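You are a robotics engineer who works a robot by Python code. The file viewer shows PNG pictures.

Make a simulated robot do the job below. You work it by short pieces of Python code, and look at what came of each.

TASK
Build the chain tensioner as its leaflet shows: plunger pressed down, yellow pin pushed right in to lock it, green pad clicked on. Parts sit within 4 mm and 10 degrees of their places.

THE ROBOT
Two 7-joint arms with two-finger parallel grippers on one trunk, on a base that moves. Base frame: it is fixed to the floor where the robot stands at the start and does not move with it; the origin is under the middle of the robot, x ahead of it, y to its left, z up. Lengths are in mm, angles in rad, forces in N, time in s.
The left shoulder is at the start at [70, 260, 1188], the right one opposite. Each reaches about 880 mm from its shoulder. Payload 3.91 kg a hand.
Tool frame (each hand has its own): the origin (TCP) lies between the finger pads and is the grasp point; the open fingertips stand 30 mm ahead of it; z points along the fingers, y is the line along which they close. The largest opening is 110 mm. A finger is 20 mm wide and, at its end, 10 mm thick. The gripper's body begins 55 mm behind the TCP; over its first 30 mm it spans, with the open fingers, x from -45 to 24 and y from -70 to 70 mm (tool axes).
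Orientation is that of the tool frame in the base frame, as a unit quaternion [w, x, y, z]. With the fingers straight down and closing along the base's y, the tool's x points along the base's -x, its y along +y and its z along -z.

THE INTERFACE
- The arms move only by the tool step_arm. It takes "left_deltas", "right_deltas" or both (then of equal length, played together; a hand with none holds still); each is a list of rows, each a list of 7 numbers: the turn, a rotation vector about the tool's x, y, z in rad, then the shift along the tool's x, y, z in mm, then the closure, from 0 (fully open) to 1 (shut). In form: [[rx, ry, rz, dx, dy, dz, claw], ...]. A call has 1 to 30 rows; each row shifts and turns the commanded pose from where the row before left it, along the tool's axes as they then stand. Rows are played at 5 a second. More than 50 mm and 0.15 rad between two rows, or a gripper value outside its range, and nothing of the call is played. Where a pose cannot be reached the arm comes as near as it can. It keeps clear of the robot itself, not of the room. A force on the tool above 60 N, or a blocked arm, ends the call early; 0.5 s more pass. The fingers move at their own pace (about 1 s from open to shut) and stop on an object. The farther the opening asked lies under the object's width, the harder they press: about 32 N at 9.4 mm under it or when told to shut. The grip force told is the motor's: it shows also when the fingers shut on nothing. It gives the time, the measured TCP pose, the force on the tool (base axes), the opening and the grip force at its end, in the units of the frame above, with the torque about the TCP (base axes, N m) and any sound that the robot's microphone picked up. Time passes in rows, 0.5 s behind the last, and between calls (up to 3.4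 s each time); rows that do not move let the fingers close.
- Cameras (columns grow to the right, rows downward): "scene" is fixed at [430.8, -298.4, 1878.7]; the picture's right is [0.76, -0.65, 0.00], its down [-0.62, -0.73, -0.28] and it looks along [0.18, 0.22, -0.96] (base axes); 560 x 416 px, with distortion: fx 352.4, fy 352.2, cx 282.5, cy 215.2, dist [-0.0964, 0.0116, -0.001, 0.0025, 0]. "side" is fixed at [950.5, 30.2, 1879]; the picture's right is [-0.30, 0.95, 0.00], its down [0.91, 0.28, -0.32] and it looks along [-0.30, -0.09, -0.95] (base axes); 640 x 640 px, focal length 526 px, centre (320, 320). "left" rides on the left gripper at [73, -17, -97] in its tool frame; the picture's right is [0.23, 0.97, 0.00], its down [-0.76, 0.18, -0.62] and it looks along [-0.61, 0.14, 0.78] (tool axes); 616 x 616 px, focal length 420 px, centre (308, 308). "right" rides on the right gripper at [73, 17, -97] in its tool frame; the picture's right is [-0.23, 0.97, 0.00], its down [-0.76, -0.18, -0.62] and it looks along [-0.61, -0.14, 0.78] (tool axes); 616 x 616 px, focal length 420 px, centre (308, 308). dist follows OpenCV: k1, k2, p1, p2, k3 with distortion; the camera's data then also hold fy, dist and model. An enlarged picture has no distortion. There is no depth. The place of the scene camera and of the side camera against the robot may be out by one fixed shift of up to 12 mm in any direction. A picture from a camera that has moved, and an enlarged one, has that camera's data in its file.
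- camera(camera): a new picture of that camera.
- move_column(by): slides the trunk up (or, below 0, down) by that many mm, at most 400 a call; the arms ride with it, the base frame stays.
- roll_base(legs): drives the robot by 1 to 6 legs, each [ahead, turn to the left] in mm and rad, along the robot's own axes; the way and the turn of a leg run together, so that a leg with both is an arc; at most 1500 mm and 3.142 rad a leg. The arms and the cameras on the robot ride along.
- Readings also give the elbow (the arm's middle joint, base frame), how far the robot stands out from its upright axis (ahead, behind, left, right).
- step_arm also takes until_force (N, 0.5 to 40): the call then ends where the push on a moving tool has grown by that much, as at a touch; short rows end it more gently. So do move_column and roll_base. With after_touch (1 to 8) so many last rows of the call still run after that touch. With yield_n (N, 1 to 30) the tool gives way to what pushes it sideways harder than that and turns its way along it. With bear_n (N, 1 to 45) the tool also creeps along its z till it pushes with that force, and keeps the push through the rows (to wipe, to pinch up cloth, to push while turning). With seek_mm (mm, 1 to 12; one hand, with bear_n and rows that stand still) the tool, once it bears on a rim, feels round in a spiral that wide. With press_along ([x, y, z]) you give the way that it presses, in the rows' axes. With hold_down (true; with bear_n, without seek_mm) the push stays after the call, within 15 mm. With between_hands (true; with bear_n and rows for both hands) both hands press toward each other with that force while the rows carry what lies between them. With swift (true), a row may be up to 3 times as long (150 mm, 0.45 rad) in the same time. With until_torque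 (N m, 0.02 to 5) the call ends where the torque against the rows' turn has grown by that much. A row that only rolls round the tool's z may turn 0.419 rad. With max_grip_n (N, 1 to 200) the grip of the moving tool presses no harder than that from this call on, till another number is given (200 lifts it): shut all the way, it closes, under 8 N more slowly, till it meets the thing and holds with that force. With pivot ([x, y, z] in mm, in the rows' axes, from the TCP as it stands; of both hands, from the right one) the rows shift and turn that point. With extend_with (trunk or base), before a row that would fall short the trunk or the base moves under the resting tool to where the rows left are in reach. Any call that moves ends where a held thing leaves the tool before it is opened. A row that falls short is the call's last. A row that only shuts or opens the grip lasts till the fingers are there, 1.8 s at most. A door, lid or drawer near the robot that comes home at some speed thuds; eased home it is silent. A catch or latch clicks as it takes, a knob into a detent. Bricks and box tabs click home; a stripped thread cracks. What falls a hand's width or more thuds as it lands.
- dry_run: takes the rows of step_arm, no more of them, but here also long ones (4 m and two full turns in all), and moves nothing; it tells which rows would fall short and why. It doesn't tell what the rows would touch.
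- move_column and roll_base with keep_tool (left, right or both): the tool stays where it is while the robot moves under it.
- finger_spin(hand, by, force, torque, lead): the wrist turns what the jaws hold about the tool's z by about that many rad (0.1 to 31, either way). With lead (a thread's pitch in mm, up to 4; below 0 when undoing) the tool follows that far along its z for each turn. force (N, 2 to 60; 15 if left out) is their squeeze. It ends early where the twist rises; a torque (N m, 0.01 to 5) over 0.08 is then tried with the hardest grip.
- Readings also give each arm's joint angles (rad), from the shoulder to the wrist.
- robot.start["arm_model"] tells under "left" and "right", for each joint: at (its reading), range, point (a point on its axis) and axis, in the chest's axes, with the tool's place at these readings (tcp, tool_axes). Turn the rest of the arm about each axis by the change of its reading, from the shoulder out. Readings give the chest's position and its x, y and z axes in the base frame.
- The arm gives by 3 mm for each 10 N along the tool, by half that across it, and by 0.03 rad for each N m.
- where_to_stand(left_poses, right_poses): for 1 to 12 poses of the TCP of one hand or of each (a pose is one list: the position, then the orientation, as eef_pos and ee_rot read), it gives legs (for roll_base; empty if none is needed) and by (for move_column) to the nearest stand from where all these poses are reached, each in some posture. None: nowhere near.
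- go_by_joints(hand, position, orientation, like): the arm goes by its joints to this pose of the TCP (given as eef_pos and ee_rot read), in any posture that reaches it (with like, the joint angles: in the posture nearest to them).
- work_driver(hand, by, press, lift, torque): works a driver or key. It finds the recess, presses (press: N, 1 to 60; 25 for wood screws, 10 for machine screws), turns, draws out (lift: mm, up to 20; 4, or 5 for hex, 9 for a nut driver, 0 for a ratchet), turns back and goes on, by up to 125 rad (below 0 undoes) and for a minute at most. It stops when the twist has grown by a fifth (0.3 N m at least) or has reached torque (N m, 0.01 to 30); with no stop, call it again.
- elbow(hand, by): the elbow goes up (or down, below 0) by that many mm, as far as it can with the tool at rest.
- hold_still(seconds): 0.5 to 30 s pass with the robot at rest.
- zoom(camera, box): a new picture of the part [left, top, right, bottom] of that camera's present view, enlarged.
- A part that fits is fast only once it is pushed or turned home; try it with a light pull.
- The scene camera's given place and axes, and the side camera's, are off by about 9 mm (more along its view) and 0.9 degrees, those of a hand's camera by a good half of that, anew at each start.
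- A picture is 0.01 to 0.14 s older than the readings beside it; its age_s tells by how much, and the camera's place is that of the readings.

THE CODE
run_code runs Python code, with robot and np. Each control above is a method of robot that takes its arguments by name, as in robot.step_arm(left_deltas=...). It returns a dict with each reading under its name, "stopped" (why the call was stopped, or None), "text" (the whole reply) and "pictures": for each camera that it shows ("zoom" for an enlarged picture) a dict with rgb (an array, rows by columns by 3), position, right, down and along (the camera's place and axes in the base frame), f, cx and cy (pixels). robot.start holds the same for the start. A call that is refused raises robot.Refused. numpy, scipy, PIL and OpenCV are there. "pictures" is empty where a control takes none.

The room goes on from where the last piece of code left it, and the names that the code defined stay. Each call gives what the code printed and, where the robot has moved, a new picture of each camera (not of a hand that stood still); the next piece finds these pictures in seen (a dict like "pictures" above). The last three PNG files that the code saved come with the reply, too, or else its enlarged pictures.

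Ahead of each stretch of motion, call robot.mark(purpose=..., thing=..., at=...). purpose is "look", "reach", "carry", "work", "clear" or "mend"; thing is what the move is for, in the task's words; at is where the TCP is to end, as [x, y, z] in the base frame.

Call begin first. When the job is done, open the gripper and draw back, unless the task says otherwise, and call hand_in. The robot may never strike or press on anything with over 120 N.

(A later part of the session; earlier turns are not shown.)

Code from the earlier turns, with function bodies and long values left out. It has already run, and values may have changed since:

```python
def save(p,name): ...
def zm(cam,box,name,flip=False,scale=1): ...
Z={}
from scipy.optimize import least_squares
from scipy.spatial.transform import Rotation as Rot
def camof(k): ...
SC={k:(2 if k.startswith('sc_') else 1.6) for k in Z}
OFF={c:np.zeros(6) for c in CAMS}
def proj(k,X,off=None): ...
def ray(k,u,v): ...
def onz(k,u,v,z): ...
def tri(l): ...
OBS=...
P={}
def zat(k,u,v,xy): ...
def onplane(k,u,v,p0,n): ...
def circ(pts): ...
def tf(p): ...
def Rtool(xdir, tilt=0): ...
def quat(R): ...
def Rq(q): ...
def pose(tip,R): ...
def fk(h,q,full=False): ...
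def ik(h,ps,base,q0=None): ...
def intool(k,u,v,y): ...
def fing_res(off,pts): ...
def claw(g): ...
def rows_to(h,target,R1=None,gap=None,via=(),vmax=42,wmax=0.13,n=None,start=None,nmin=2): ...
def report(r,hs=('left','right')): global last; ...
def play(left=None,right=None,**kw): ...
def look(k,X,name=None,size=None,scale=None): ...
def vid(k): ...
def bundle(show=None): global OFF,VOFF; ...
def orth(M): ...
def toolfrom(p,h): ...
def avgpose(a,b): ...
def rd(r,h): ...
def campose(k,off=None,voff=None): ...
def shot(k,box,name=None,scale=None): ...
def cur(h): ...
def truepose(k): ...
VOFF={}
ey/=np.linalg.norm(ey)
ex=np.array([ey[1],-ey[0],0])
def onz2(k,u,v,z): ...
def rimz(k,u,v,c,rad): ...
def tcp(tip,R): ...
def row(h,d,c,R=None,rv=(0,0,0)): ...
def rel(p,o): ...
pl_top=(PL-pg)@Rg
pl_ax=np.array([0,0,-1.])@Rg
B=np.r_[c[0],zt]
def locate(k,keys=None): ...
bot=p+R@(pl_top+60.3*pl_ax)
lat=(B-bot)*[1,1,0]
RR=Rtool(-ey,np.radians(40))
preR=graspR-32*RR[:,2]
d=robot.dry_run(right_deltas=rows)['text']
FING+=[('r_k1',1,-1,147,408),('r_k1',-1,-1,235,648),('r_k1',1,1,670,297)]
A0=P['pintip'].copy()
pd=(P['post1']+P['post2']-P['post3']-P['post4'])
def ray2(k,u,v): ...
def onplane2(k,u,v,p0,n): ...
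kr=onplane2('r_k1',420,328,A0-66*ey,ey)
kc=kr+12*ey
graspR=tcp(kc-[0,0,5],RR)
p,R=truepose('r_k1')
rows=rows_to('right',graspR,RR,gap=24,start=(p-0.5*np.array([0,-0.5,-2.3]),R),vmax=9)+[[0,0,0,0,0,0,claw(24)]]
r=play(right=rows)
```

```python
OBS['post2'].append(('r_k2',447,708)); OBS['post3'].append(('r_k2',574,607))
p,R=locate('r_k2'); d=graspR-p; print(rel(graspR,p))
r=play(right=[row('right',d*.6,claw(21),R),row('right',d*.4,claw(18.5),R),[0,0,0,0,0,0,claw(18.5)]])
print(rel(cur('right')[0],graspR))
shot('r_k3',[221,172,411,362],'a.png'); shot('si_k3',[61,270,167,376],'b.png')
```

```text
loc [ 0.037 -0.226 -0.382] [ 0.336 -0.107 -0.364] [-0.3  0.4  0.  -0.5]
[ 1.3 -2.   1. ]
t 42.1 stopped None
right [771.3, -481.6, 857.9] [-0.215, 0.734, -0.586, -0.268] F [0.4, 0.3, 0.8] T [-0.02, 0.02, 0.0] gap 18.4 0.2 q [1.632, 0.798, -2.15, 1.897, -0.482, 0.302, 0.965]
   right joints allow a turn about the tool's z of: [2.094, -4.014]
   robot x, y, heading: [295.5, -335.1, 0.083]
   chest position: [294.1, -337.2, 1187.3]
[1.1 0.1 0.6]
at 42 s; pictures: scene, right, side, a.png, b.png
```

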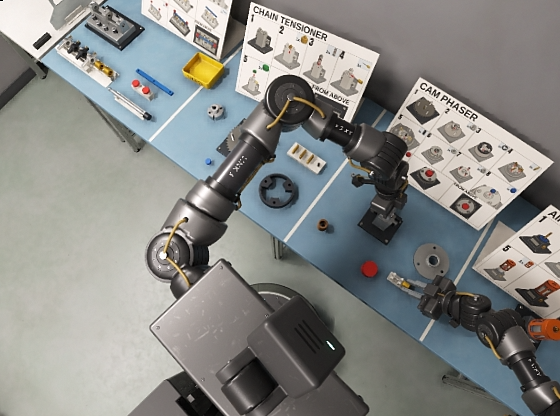

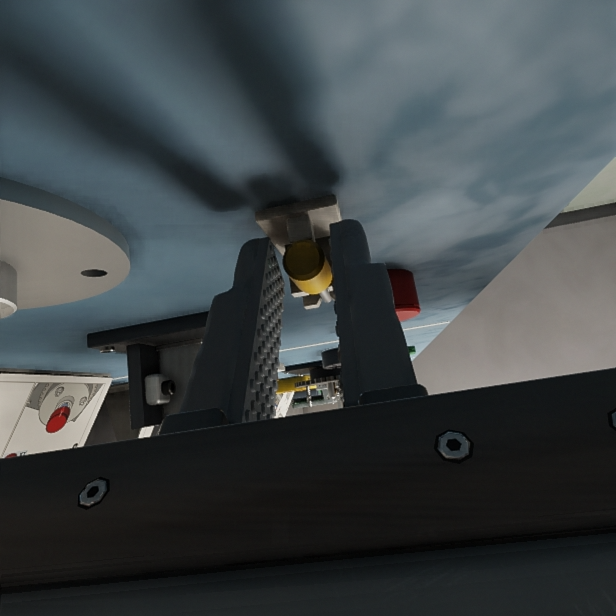

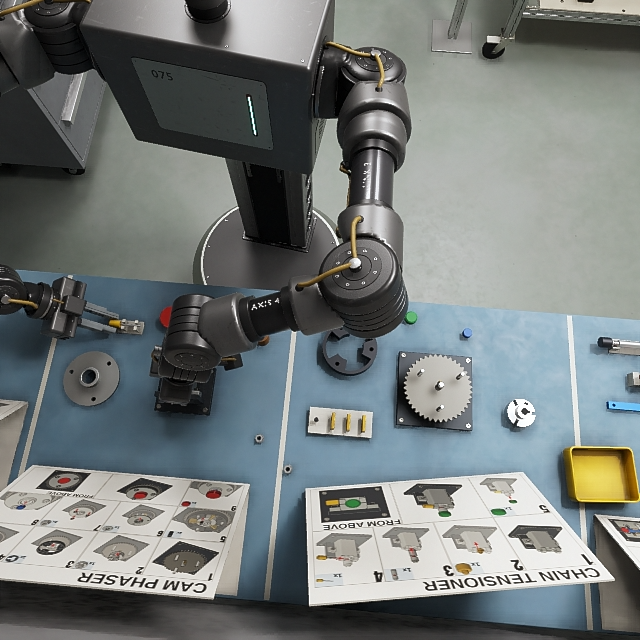

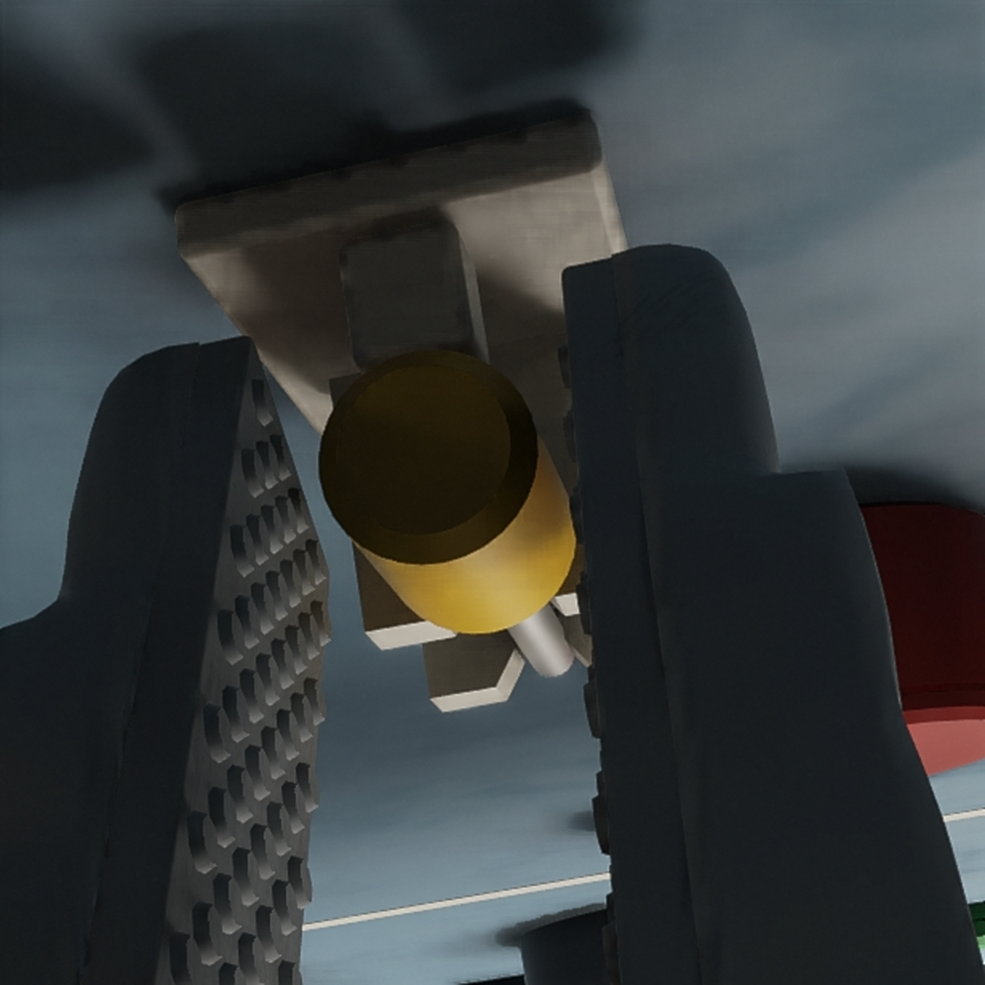

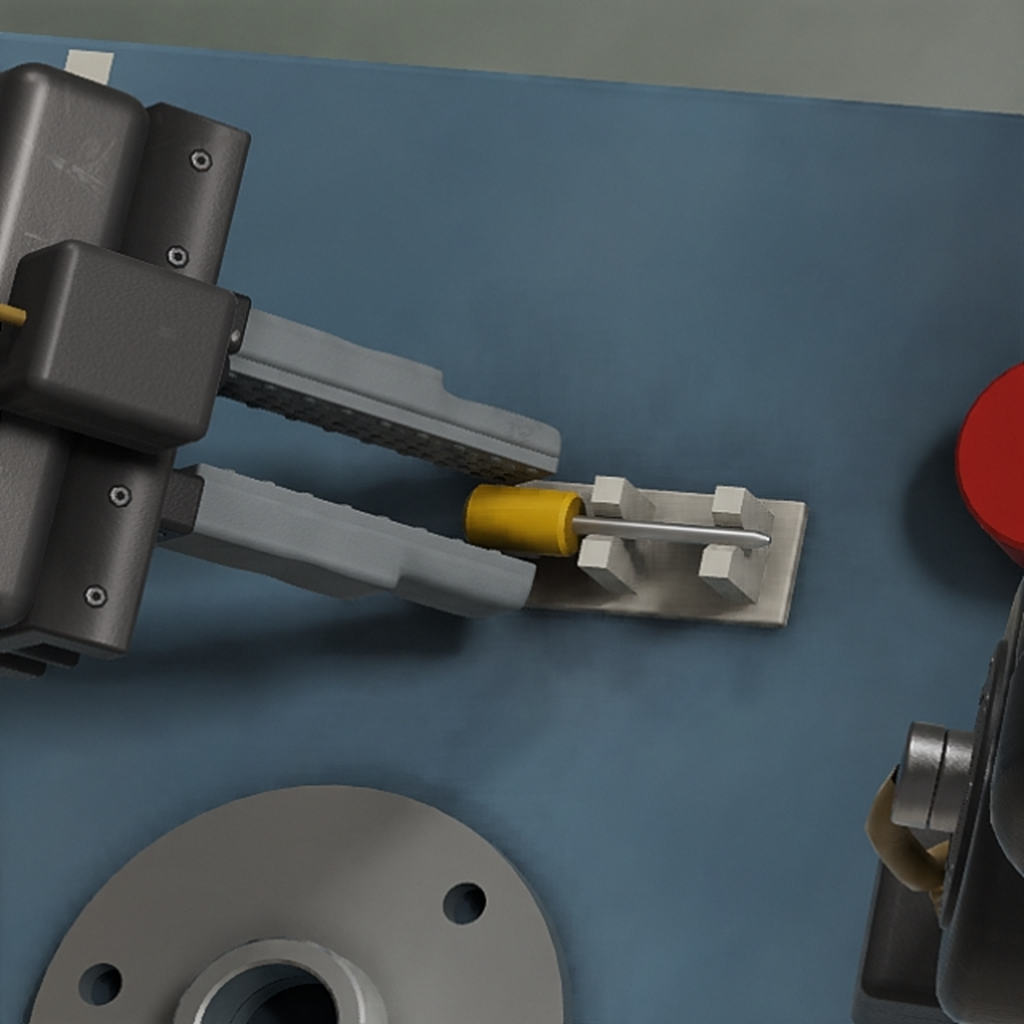

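```python
r=play(right=[row('right',-0.4*ex,claw(15)),[0,0,0,0,0,0,1]])
print(rel(cur('right')[0],graspR))
shot('r_k4',[221,172,411,362],'a.png'); shot('si_k4',[61,270,167,376],'b.png')
```

```text
t 42.9 stopped None
right [770.8, -483.4, 859.2] [-0.215, 0.734, -0.586, -0.268] F [-0.6, 0.9, 0.0] T [0.01, -0.03, 0.02] gap 12.2 31.9 q [1.635, 0.801, -2.149, 1.901, -0.482, 0.302, 0.967]
   right joints allow a turn about the tool's z of: [2.094, -4.014]
   robot x, y, heading: [295.5, -335.1, 0.083]
   chest position: [294.2, -337.2, 1187.2]
[ 0.7 -1.1  1.1]
at 43 s; pictures: scene, right, side, a.png, b.png
```

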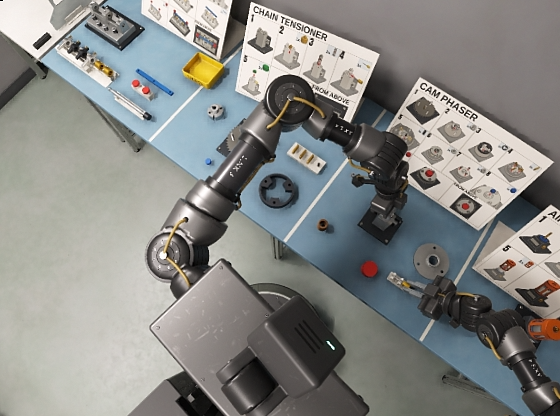

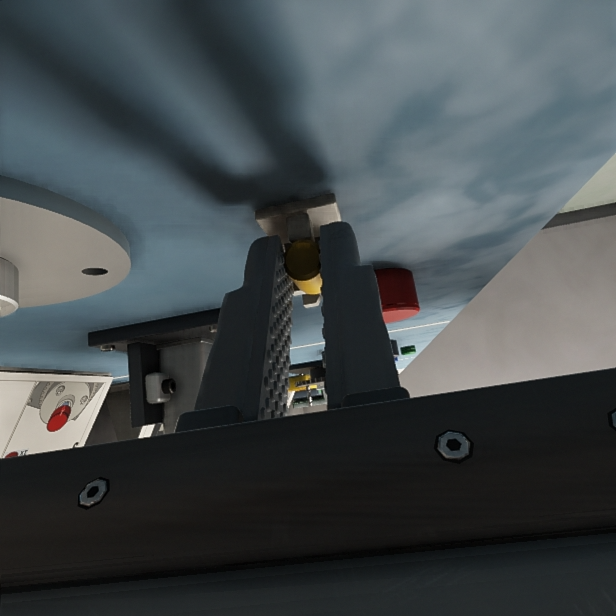

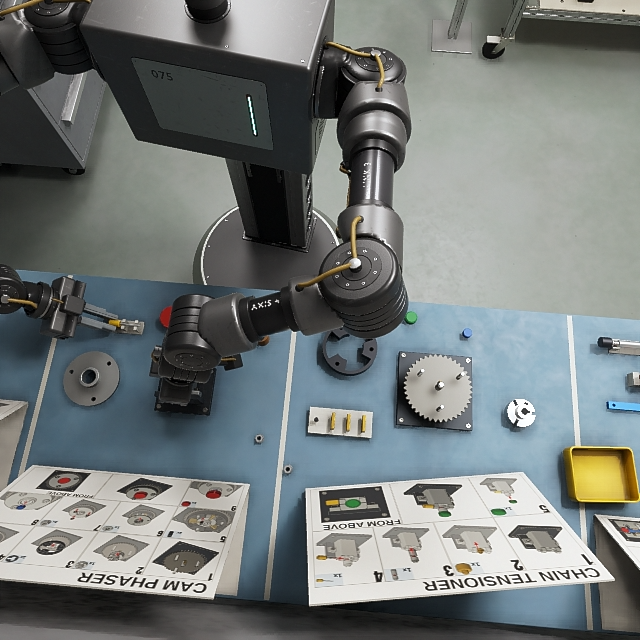

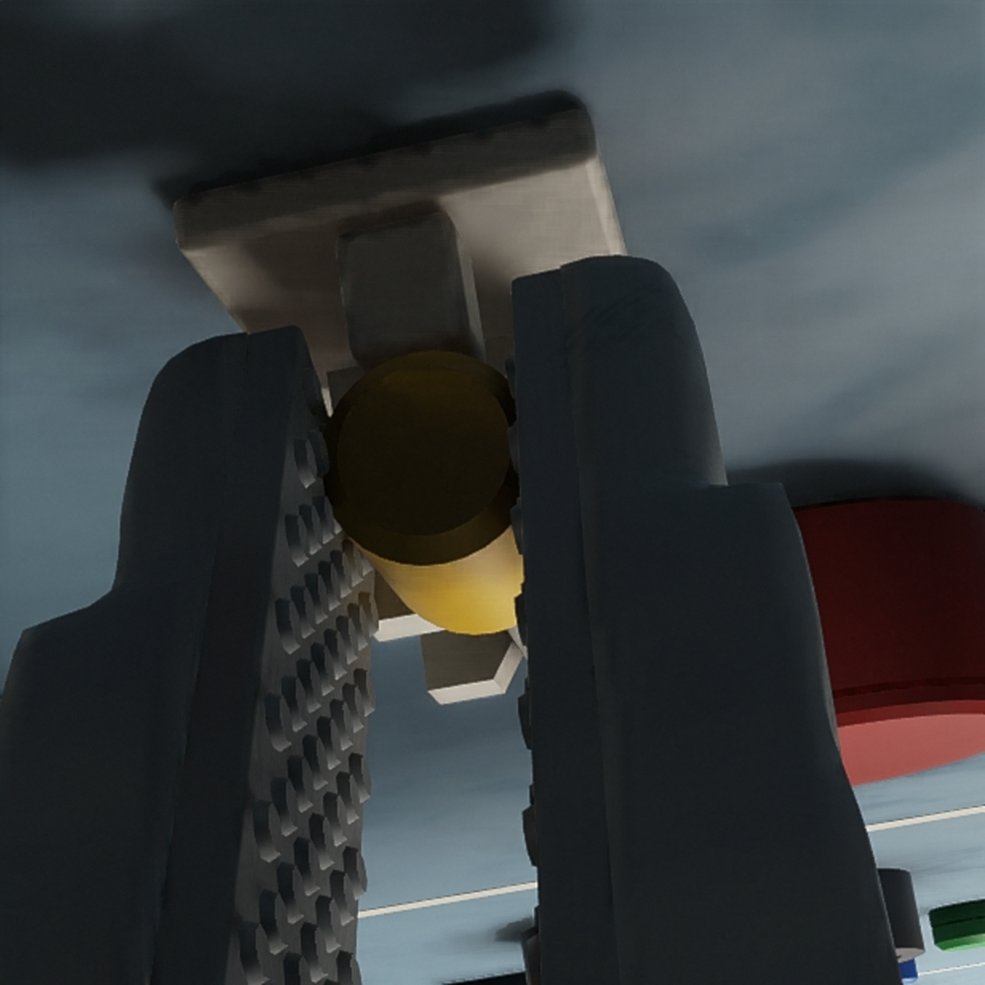

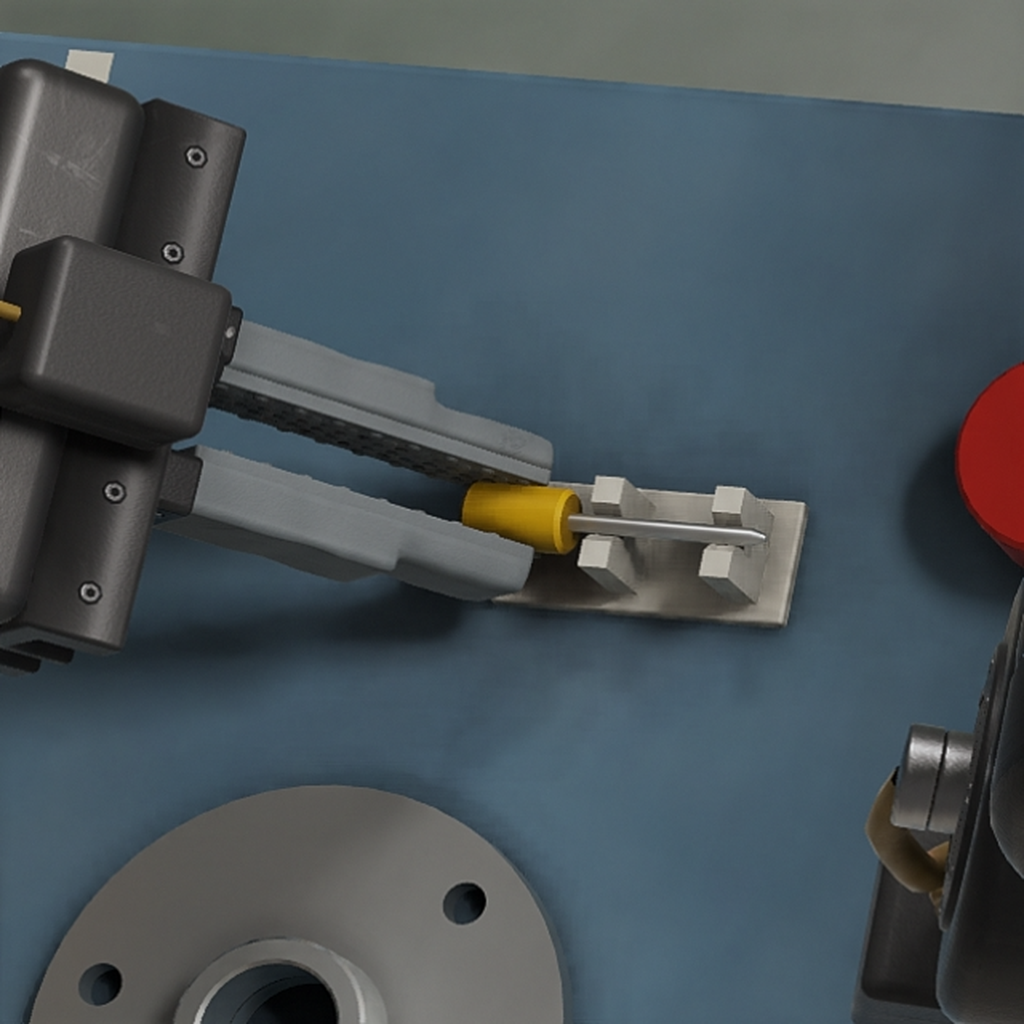

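```python
OBS['post2'].append(('r_k3',468,699))
p3,R3=locate('r_k3')
tipw=onplane2('r_k3',554,657,A0-3*ey,ey)+3*ey; krw=onplane2('r_k3',421,449,A0-66*ey,ey); print(rel(tipw,A0),rel(krw,A0))
pin_tip=(tipw-p3)@R3; pin_ax=(tipw-krw)@R3; pin_ax/=np.linalg.norm(pin_ax); print(pin_tip,pin_ax,ey@R3)
H=P['holeRi']-9.8*ey
robot.mark(purpose='carry',thing='yellow pin to the hole in the lug',at=[float(x) for x in H-3*ey-RR@pin_tip])
p,R=cur('right'); tgt=H-20*ey-11*ex-R@pin_tip
rows=[row('right',[0,0,3],1,R),row('right',[0,0,8],1,R)]+rows_to('right',tgt,None,start=(p+[0,0,11],R),via=[p+[0,0,60],tgt-30*ey-20*ex],vmax=24)+[[0,0,0,0,0,0,1]]
d=robot.dry_run(right_deltas=rows+[row('right',11*ex+20*ey,1,R),row('right',44*ey,1,R)])['text']; print(len(rows),d); assert 'every row' in d
r=play(right=rows); p,R=cur('right'); print(rel(p+R@pin_tip,H))
shot('r_h1',[221,172,411,362],'a.png'); look('r_h1z',H,'b.png'); look('sc_h1',H-10*ey,'c.png')
for n in ['R_fo','R_no','R_fi','R_ni']: print(n,proj('r_h1z',P[n]))
```

```text
loc [-0.623  0.082  0.671] [-0.632 -0.179 -0.565] [ 0.3 -0.4]
[-0.1  0.   0.2] [ -0.3 -66.    1. ]
[-44.055   0.263  61.36 ] [-0.756 -0.002  0.655] [-0.764  0.     0.646]
12 every row is in reach
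t 45.5 stopped None
right [854.8, -391.0, 925.9] [-0.215, 0.734, -0.585, -0.269] F [-0.8, 1.3, 0.1] T [0.03, 0.02, 0.0] gap 12.2 31.7 q [1.723, 0.532, -2.058, 1.627, -0.525, 0.476, 1.134]
   right joints allow a turn about the tool's z of: [2.094, -4.363]
   robot x, y, heading: [295.5, -335.1, 0.083]
   chest position: [294.2, -337.4, 1186.6]
[-10.  -17.8   1.7]
r_h1z [262, 255, 104] pred [488. 499.]
sc_h1 [361, 190, 68] pred [563. 412.]
R_fo [381.619 643.57 ]
R_no [623.155 599.303]
R_fi [418.737 669.403]
R_ni [647.792 627.955]
at 46 s; pictures: scene, right, side, a.png, b.png, c.png
```

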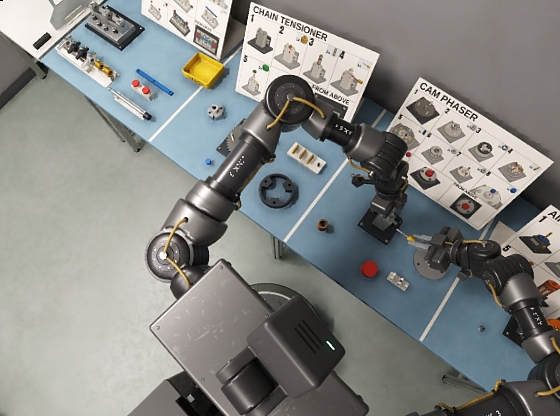

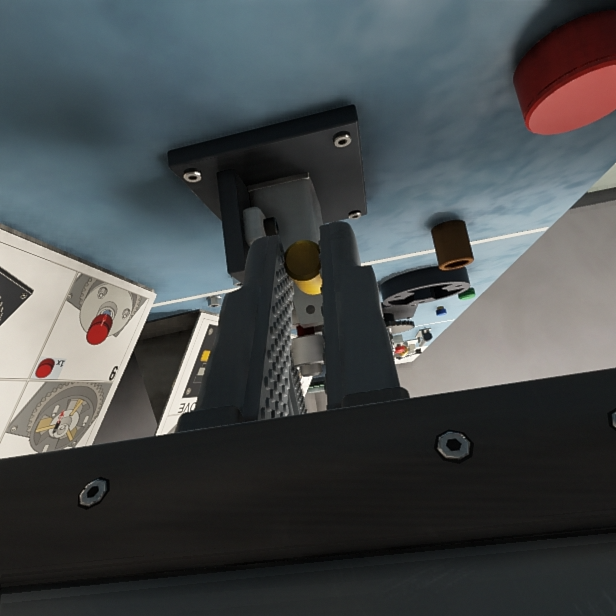

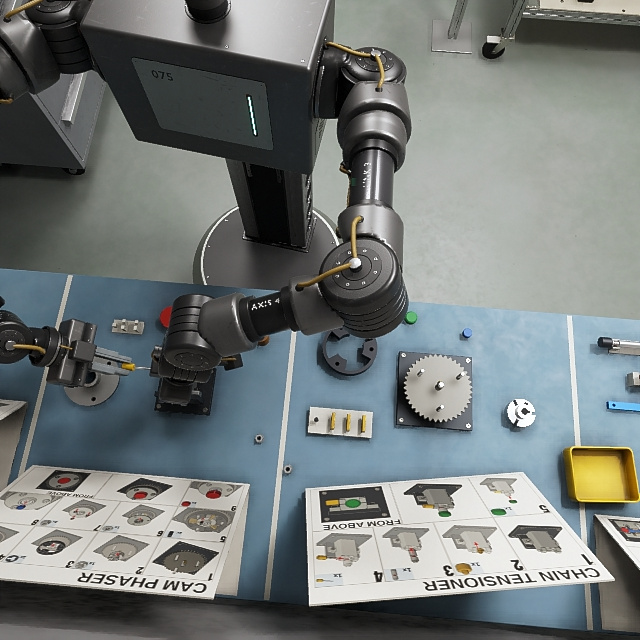

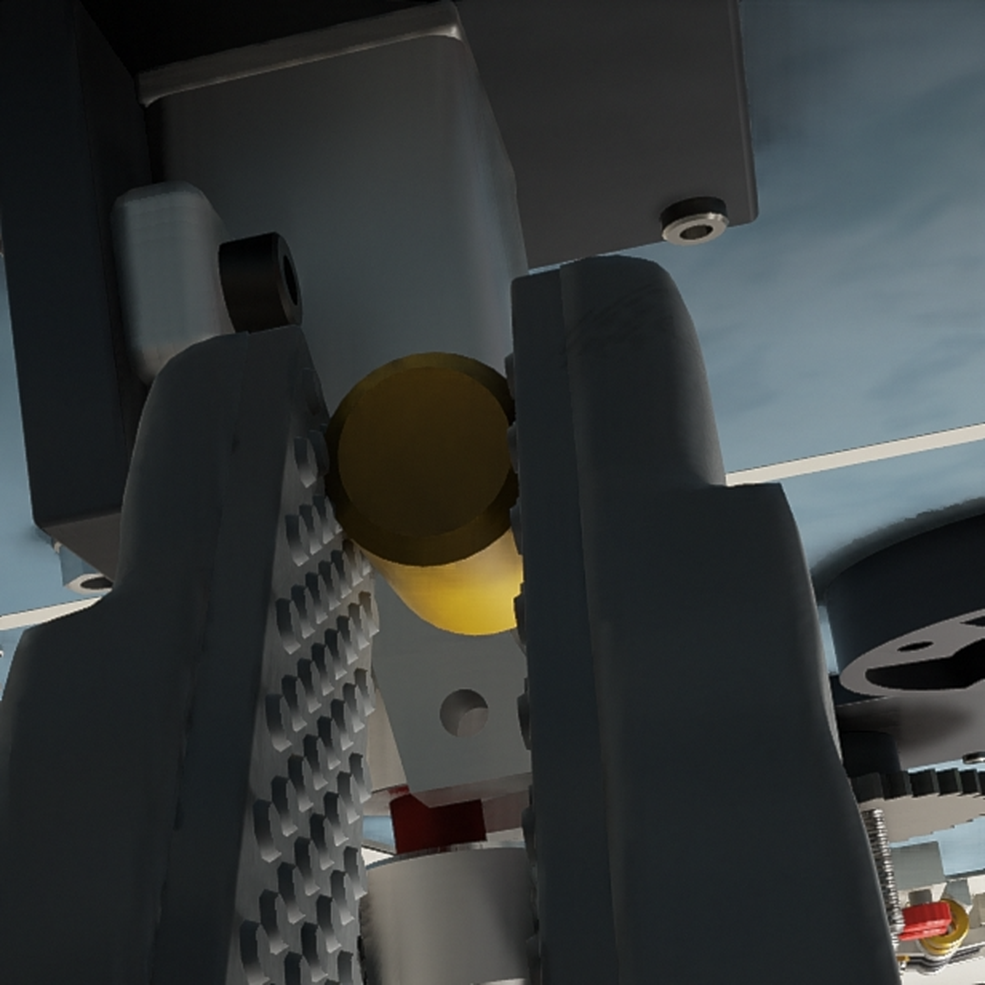

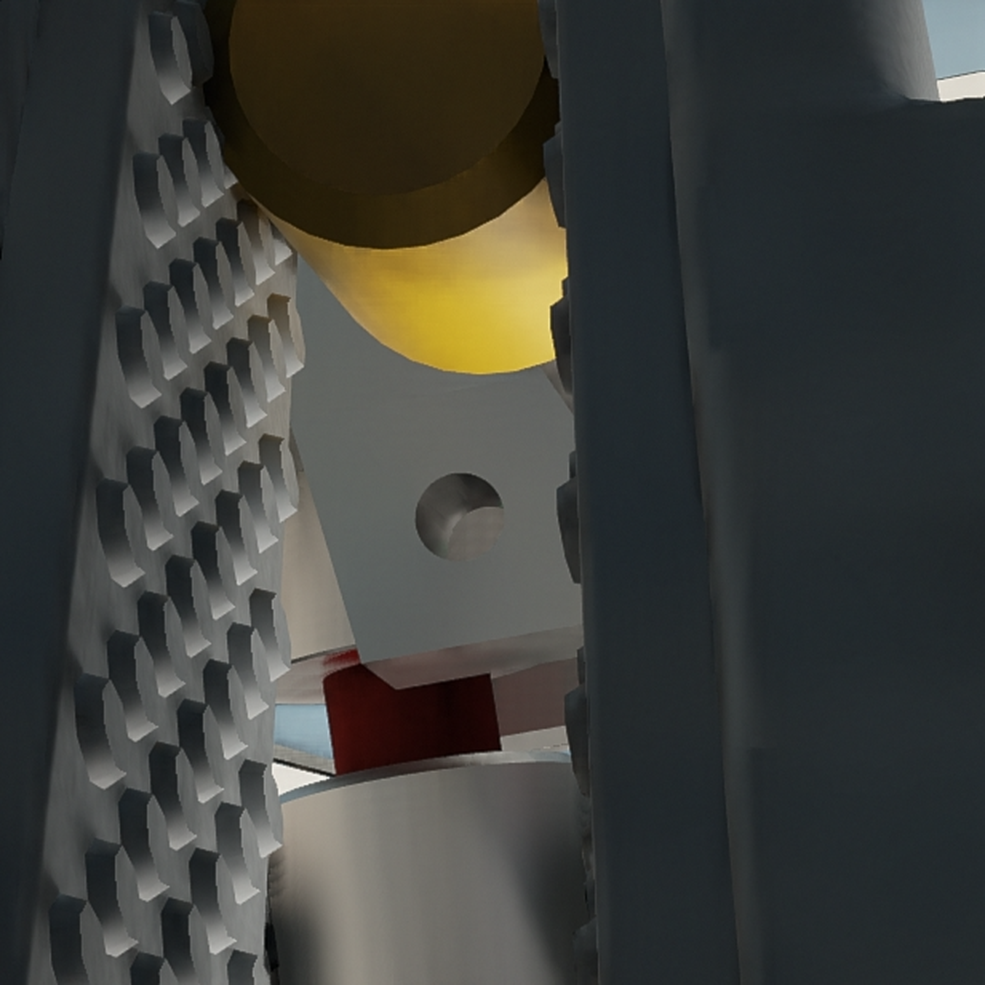

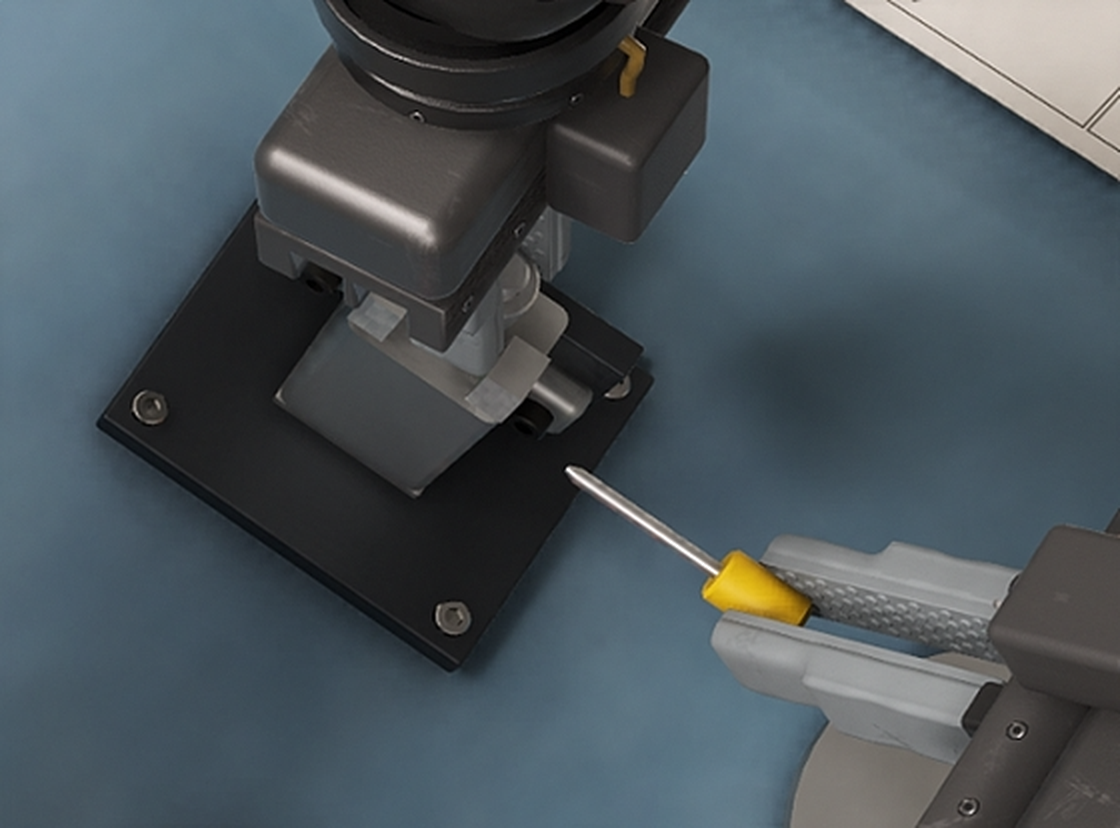

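```python
OBS['R_fo'].append(('r_h1z',360,663)); OBS['R_fi'].append(('r_h1z',398,690)); OBS['sNL'].append(('r_h1',696,231))
shot('r_h1w',[175,100,365,290],'c.png')
pL,RLc=cur('left')
robot.mark(purpose='work',thing='plunger (press down)',at=[float(x) for x in pL-[0,0,8.7]])
r=play(left=[row('left',[0,0,-1.75],1,RLc)]*6+[[0,0,0,0,0,0,1]]*2,until_force=30); print(cur('left')[0]-pL)
shot('r_h2z',[262,255,366,359],'a.png'); shot('l_p7',[230,130,390,290],'b.png')
```

```text
t 47.3 stopped None
left [844.5, -267.8, 941.8] [0.138, 0.613, 0.77, -0.106] F [-0.1, 0.9, 8.6] T [0.03, -0.12, 0.01] gap 18.9 32.0 q [1.782, 0.232, -1.92, 1.611, -0.908, 0.194, 1.583]
   left joints allow a turn about the tool's z of: [4.887, -1.571]
   robot x, y, heading: [295.5, -335.1, 0.083]
   chest position: [293.8, -337.2, 1186.7]
[-2.187  0.131 -7.027]
at 47 s; pictures: scene, left, side, c.png, a.png, b.png
```

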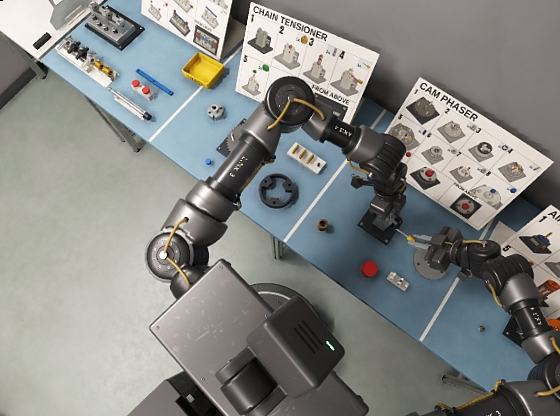

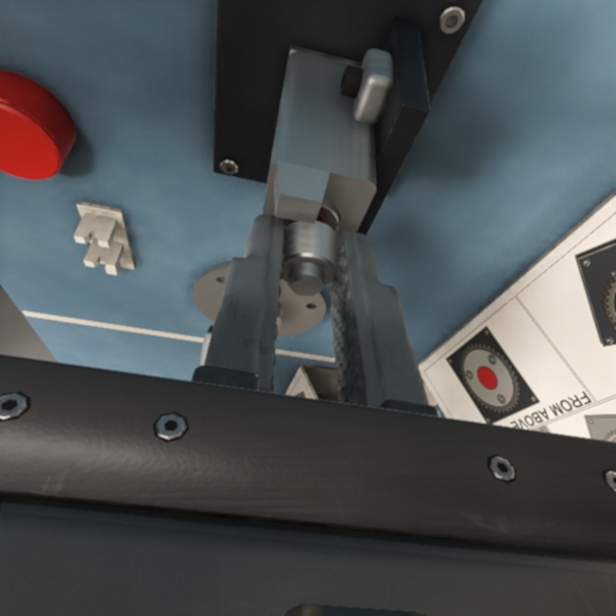

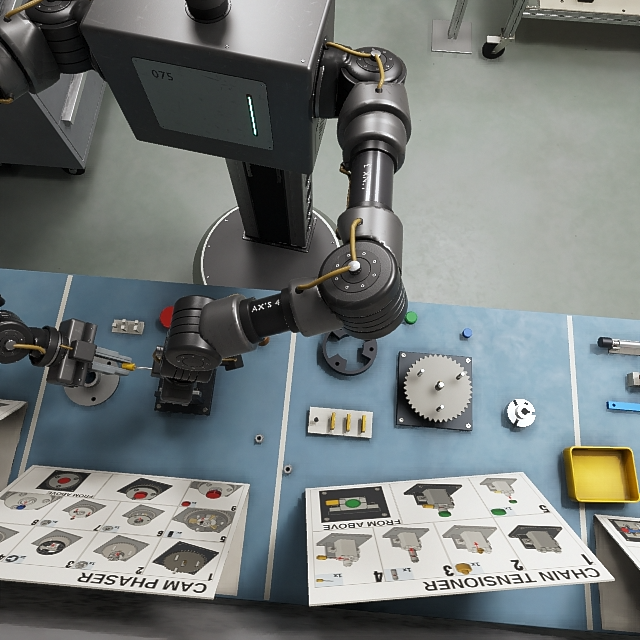

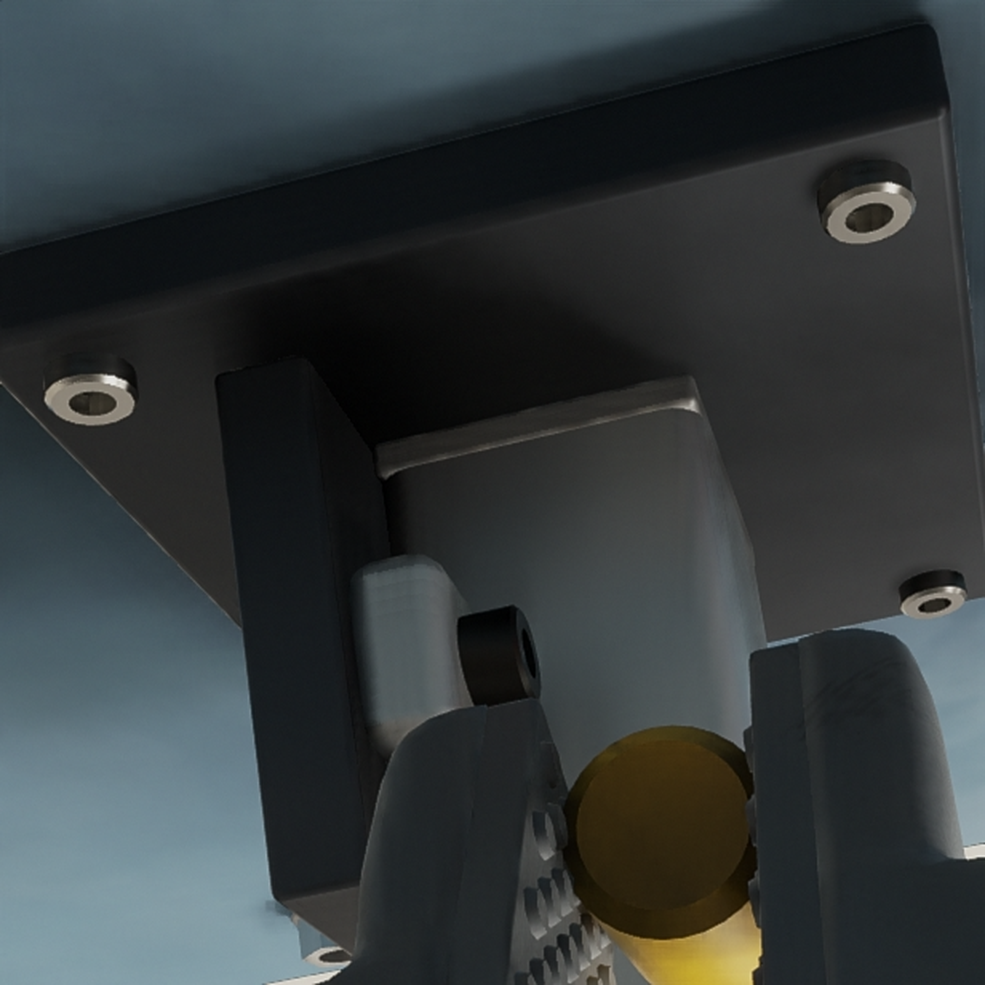

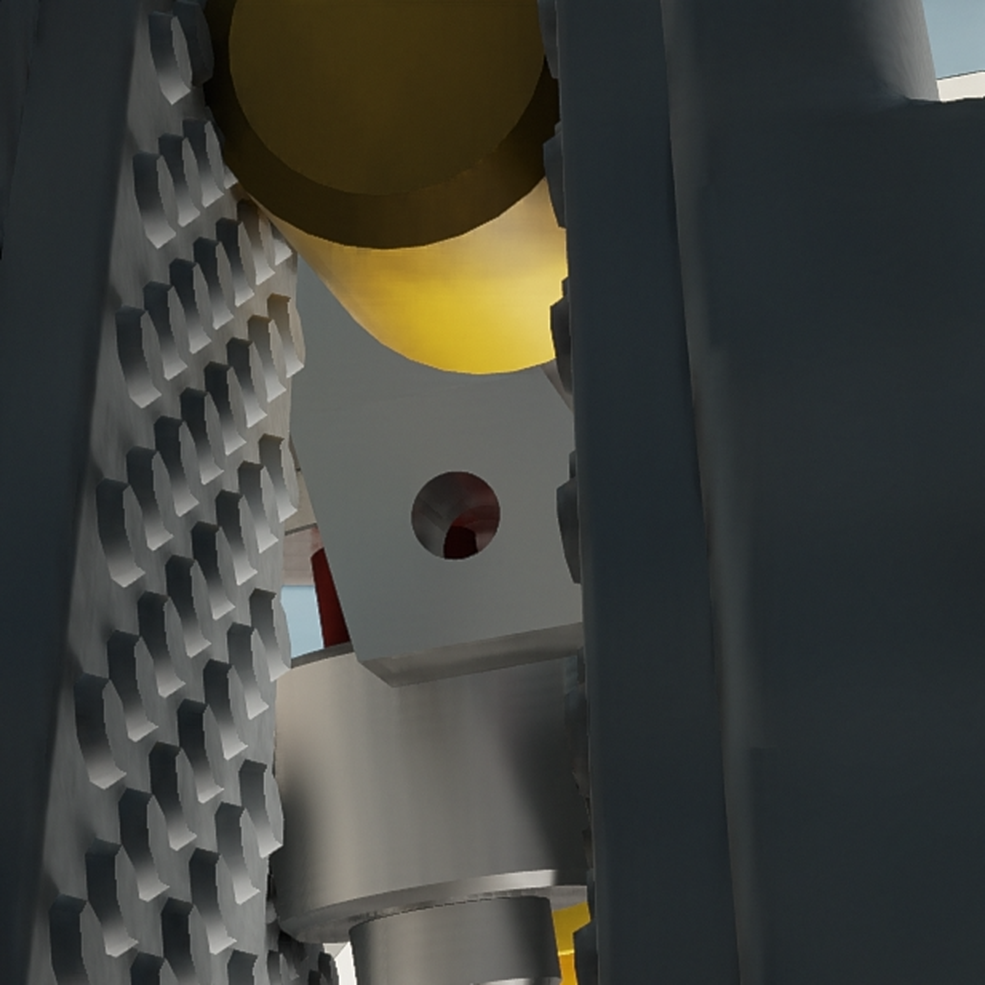

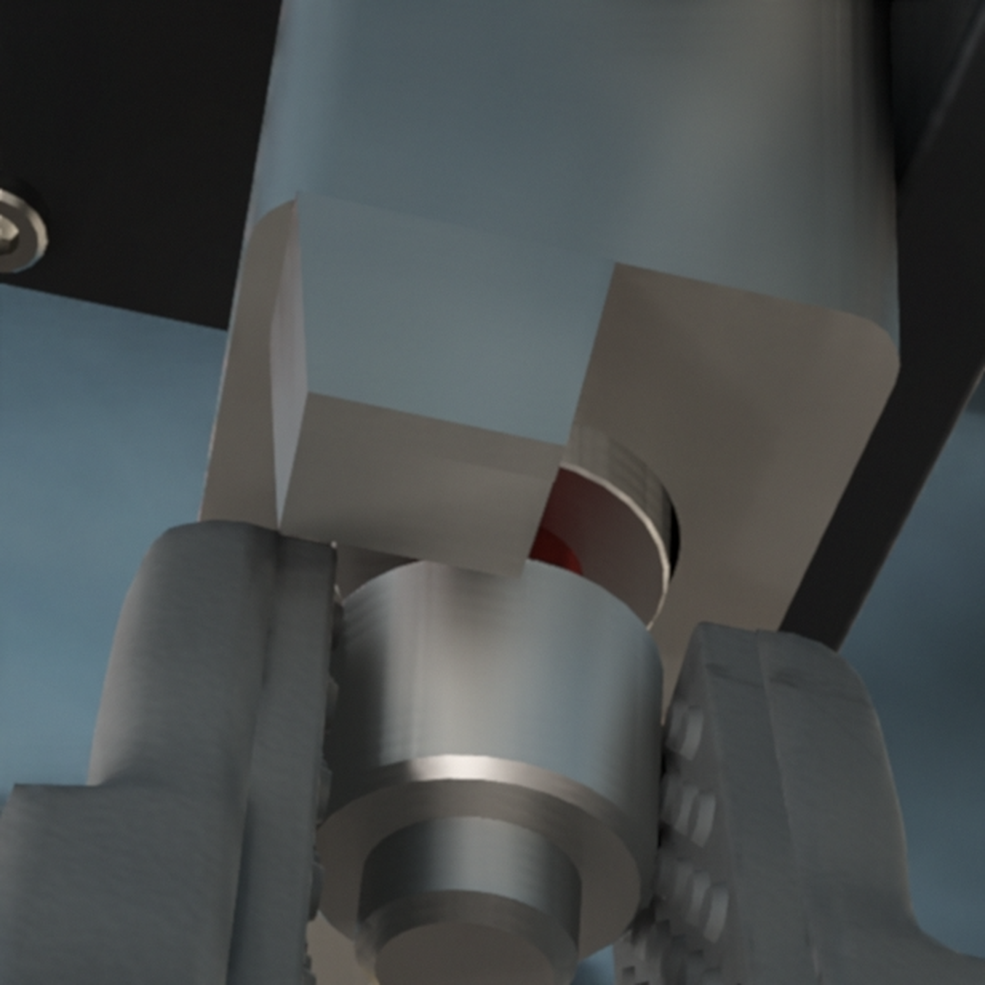

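```python
OBS['sNR'].append(('r_h1w',869,218)); OBS['sFR'].append(('r_h1w',92,404))
OBS['R_fo'].append(('r_h2z',357,661)); OBS['R_fi'].append(('r_h2z',394,687))
for n,o in {'L_fo':(565,445),'L_fi':(521,576),'L_no':(308,392)}.items(): OBS[n].append(('l_p7',)+o)
bundle(['holeRi','R_fo','R_fi','pintip','L_fo'])
A0=P['pintip'].copy(); p3,R3=truepose('r_k3')
tipw=onplane2('r_k3',554,657,A0-3*ey,ey)+3*ey; krw=onplane2('r_k3',421,449,A0-66*ey,ey); print(rel(tipw,A0),rel(krw,A0))
pin_tip=(tipw-p3)@R3; pin_ax=(tipw-krw)@R3; pin_ax/=np.linalg.norm(pin_ax); print(pin_tip,pin_ax,ey@R3)
face=(P['R_fo']+P['R_no'])/2
H=onplane2('r_h2z',456,515,face,ey); print('H',H,rel(H,P['holeRi']),rel(H,P['R_fo']))
B[2]=P['L_fo'][2]-13.5
def rimz2(k,u,v,c,rad):
    C,d=ray2(k,u,v); a=d[:2]@d[:2]; b=2*(C[:2]-c[:2])@d[:2]; cc=(C[:2]-c[:2])@(C[:2]-c[:2])-rad**2
    t=(-b-np.sqrt(max(0,b*b-4*a*cc)))/2/a; return round(float((C+t*d)[2]-H[2]),1)
print('groove rel hole (right cam)',rimz2('r_h2z',305,528,B,9.8),rimz2('r_h2z',340,656,B,9.8),'head top',rimz2('r_h2z',450,880,B,9.8))
print('groove rel hole (left cam)',rimz2('l_p7',580,468,B,9.8),rimz2('l_p7',560,567,B,9.8))
p,R=truepose('r_h2z'); print('tip',rel(p+R@pin_tip,H),'axis',rel(100*R@pin_ax,np.zeros(3)))
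print('tip by scene',rel(onz('sc_h1',567,468,(p+R@pin_tip)[2]),H),rel(onz('sc_h1',718,570,(p+R@pin_tip)[2]+.5),H), proj('sc_h1',P['R_fo']))
```

```text
cost 201.3 dof 249
scene [ 0.493 -0.051 -0.294] [-2.422 10.355 -4.774] sd [0.131 0.111 0.041] [2.192 2.536 0.708]
side [-0.519  0.541 -0.377] [-2.113  2.517  0.15 ] sd [0.104 0.074 0.032] [1.432 1.897 0.651]
left [-0.396  0.037  0.326] [-0.202 -0.792 -2.365] sd [0.079 0.073 0.066] [0.228 0.231 0.269]
right [ 0.529 -0.056  0.085] [ 0.984 -1.135  2.589] sd [0.094 0.093 0.076] [0.291 0.277 0.313]
left [578.9 325.3 902.4] [-1.146  0.024 -0.155] [-0.121 -0.502  0.284]
left [580.2 325.4 862.7] [0.062 0.121 0.002] [-0.211  0.11  -0.108]
left [ 597.5  158.2 1207.4] [ 2.039 -3.211  0.422] [ 0.545  0.003 -0.079]
left [ 831.  -247.  1030.9] [0.071 0.065 0.462] [-0.164  0.019  0.204]
left [ 839.1 -108.2  890. ] [ 0.112  0.18  -0.363] [ 0.216 -0.169  0.337]
left [ 839.4 -108.1  889.7] [-0.28  -0.328  0.595] [-0.061 -0.238  0.293]
left [ 840.3 -104.8  918.6] [-0.804  0.583 -1.527] [-0.185  0.019 -0.031]
left [ 843.6 -268.2  972.6] [ 0.919 -0.145  0.325] [-0.031  0.493 -0.36 ]
left [ 844.1 -268.1  941.1] [ 0.027 -0.466 -0.25 ] [ 0.315  0.312 -0.059]
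left [ 844.5 -269.   991. ] [ 0.128 -0.739  0.546] [0.402 0.457 0.053]
left [ 845.9 -277.1  930. ] [ 0.105 -0.467 -0.39 ] [ 0.989  0.488 -0.029]
left [ 846.2 -276.5  956.9] [ 3.647  0.895 -0.08 ] [-0.148  0.556  0.473]
right [ 489.9 -324.5 1120.7] [-1.001 -0.946 -0.777] [ 0.205 -0.123 -0.071]
right [ 768.2 -480.1  857.3] [ 0.342 -0.253 -0.822] [0.572 0.052 0.065]
right [ 771.3 -481.6  858.5] [-0.278  0.098  0.571] [-0.344 -0.065 -0.156]
right [ 774.9 -502.9  878.9] [-0.338 -0.037  0.307] [-0.292 -0.148 -0.064]
right [ 808.9 -619.1 1120.1] [-1.623  0.7    0.215] [-0.084 -0.165 -0.093]
right [ 854.7 -390.6  925.9] [-0.838  0.218  1.966] [-0.774 -0.109 -0.342]
right [ 855.  -390.7  925.8] [-1.585  2.823  0.994] [-0.816 -0.975 -0.322]
L_fo [ 841.  -255.3  912.9] [0.2 0.2 0.3] [-1.8 -0.4 -1.4 -0.2 -0.2  0.1  0.   0.6  0.3  0.1 -0.1 -0.1 -0.  -0.3  0.2 -0.3]
R_fi [ 848.6 -288.2  912.9] [0.2 0.3 0.2] [-0.6 -0.4 -0.4  0.4  0.2  0.3 -0.  -0.   0.5 -0.1]
R_fo [ 851.  -297.7  912.9] [0.2 0.3 0.2] [-0.2 -0.2 -0.4  0.3  0.1  0.5  0.1 -0.2]
pintip [ 754.4 -409.6  839.7] [0.2 0.3 0.3] [-0.7 -0.6 -1.3  0.6  0.7 -0.9 -0.3  0.6]
holeRi [ 842.1 -289.6  906.2] [0.2 0.4 0.6] [-0.   0.  -0.1 -0.2  0.2  0.3]
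fingers [ 0.1  0.4  0.2  0.7 -0.3  0.  -0.4  0.5 -0.2  0.1  0.   1.1 -1.1  0.4 -0.9  0.6  1.6  0.6 -1.2 -0.  -1.  -0.8  1.7  0.8 -1.7 -0.4 -1.1 -1.5  2.   0.9 -1.9
 -0.5 -1.4 -2.2  0.9 -0.3  0.7  0.3 -1.8  0.3]
[-0.2  0.   0.1] [ -0.1 -66.    0.7]
[-44.526   0.367  61.919] [-0.757  0.001  0.653] [-0.763  0.001  0.646]
H [ 844.719 -299.286  905.989] [  0.4 -10.   -0.2] [-6.5 -0.1 -6.9]
groove rel hole (right cam) -3.5 4.3 head top 17.9
groove rel hole (left cam) -5.0 3.0
tip [-11.7 -17.2   1. ] axis [ -0.2 100.   -1. ]
tip by scene [-11.9 -17.8   1. ] [-11.8 -59.4   1.5] [551.18  358.391]
at 47 s; pictures: none, as the robot has not moved
```

```python
robot.mark(purpose='carry',thing='yellow pin to the hole in the lug',at=[float(x) for x in H-3*ey-R@pin_tip])
R1=Rot.from_rotvec(0.007*ex).as_matrix()@R
rows=rows_to('right',H-3.5*ey-0.3*ex-R1@pin_tip,R1,start=(p,R),via=[p+11*ex+5*ey],n=7)+[[0,0,0,0,0,0,1]]*2
r=play(right=rows); p,R=cur('right'); print(rel(p+R@pin_tip,H),rel(100*R@pin_ax,np.zeros(3)))
shot('r_h3z',[262,255,366,359],'a.png'); shot('r_h3w',[185,95,385,295],'b.png'); shot('sc_h3',[361,190,429,258],'c.png')
for n in ['R_fo','R_fi']: print(n,proj('r_h3z',P[n]))
for n in ['sNR','sFR','sNL']: print(n,proj('r_h3w',P[n]))
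```

```text
t 49.2 stopped None
right [861.9, -377.0, 922.8] [-0.215, 0.734, -0.586, -0.268] F [-0.6, 0.3, 0.0] T [-0.03, 0.01, 0.0] gap 12.5 32.1 q [1.705, 0.489, -2.047, 1.574, -0.525, 0.485, 1.138]
   right joints allow a turn about the tool's z of: [2.094, -4.363]
   robot x, y, heading: [295.5, -335.1, 0.083]
   chest position: [293.7, -337.3, 1186.7]
[-0.6 -5.1 -1.4] [ -0. 100.  -1.]
R_fo [531.083 631.758]
R_fi [563.849 660.969]
sNR [891.735 142.571]
sFR [ 90.355 334.996]
sNL [920.443 559.811]
at 49 s; pictures: scene, right, side, a.png, b.png, c.png
```

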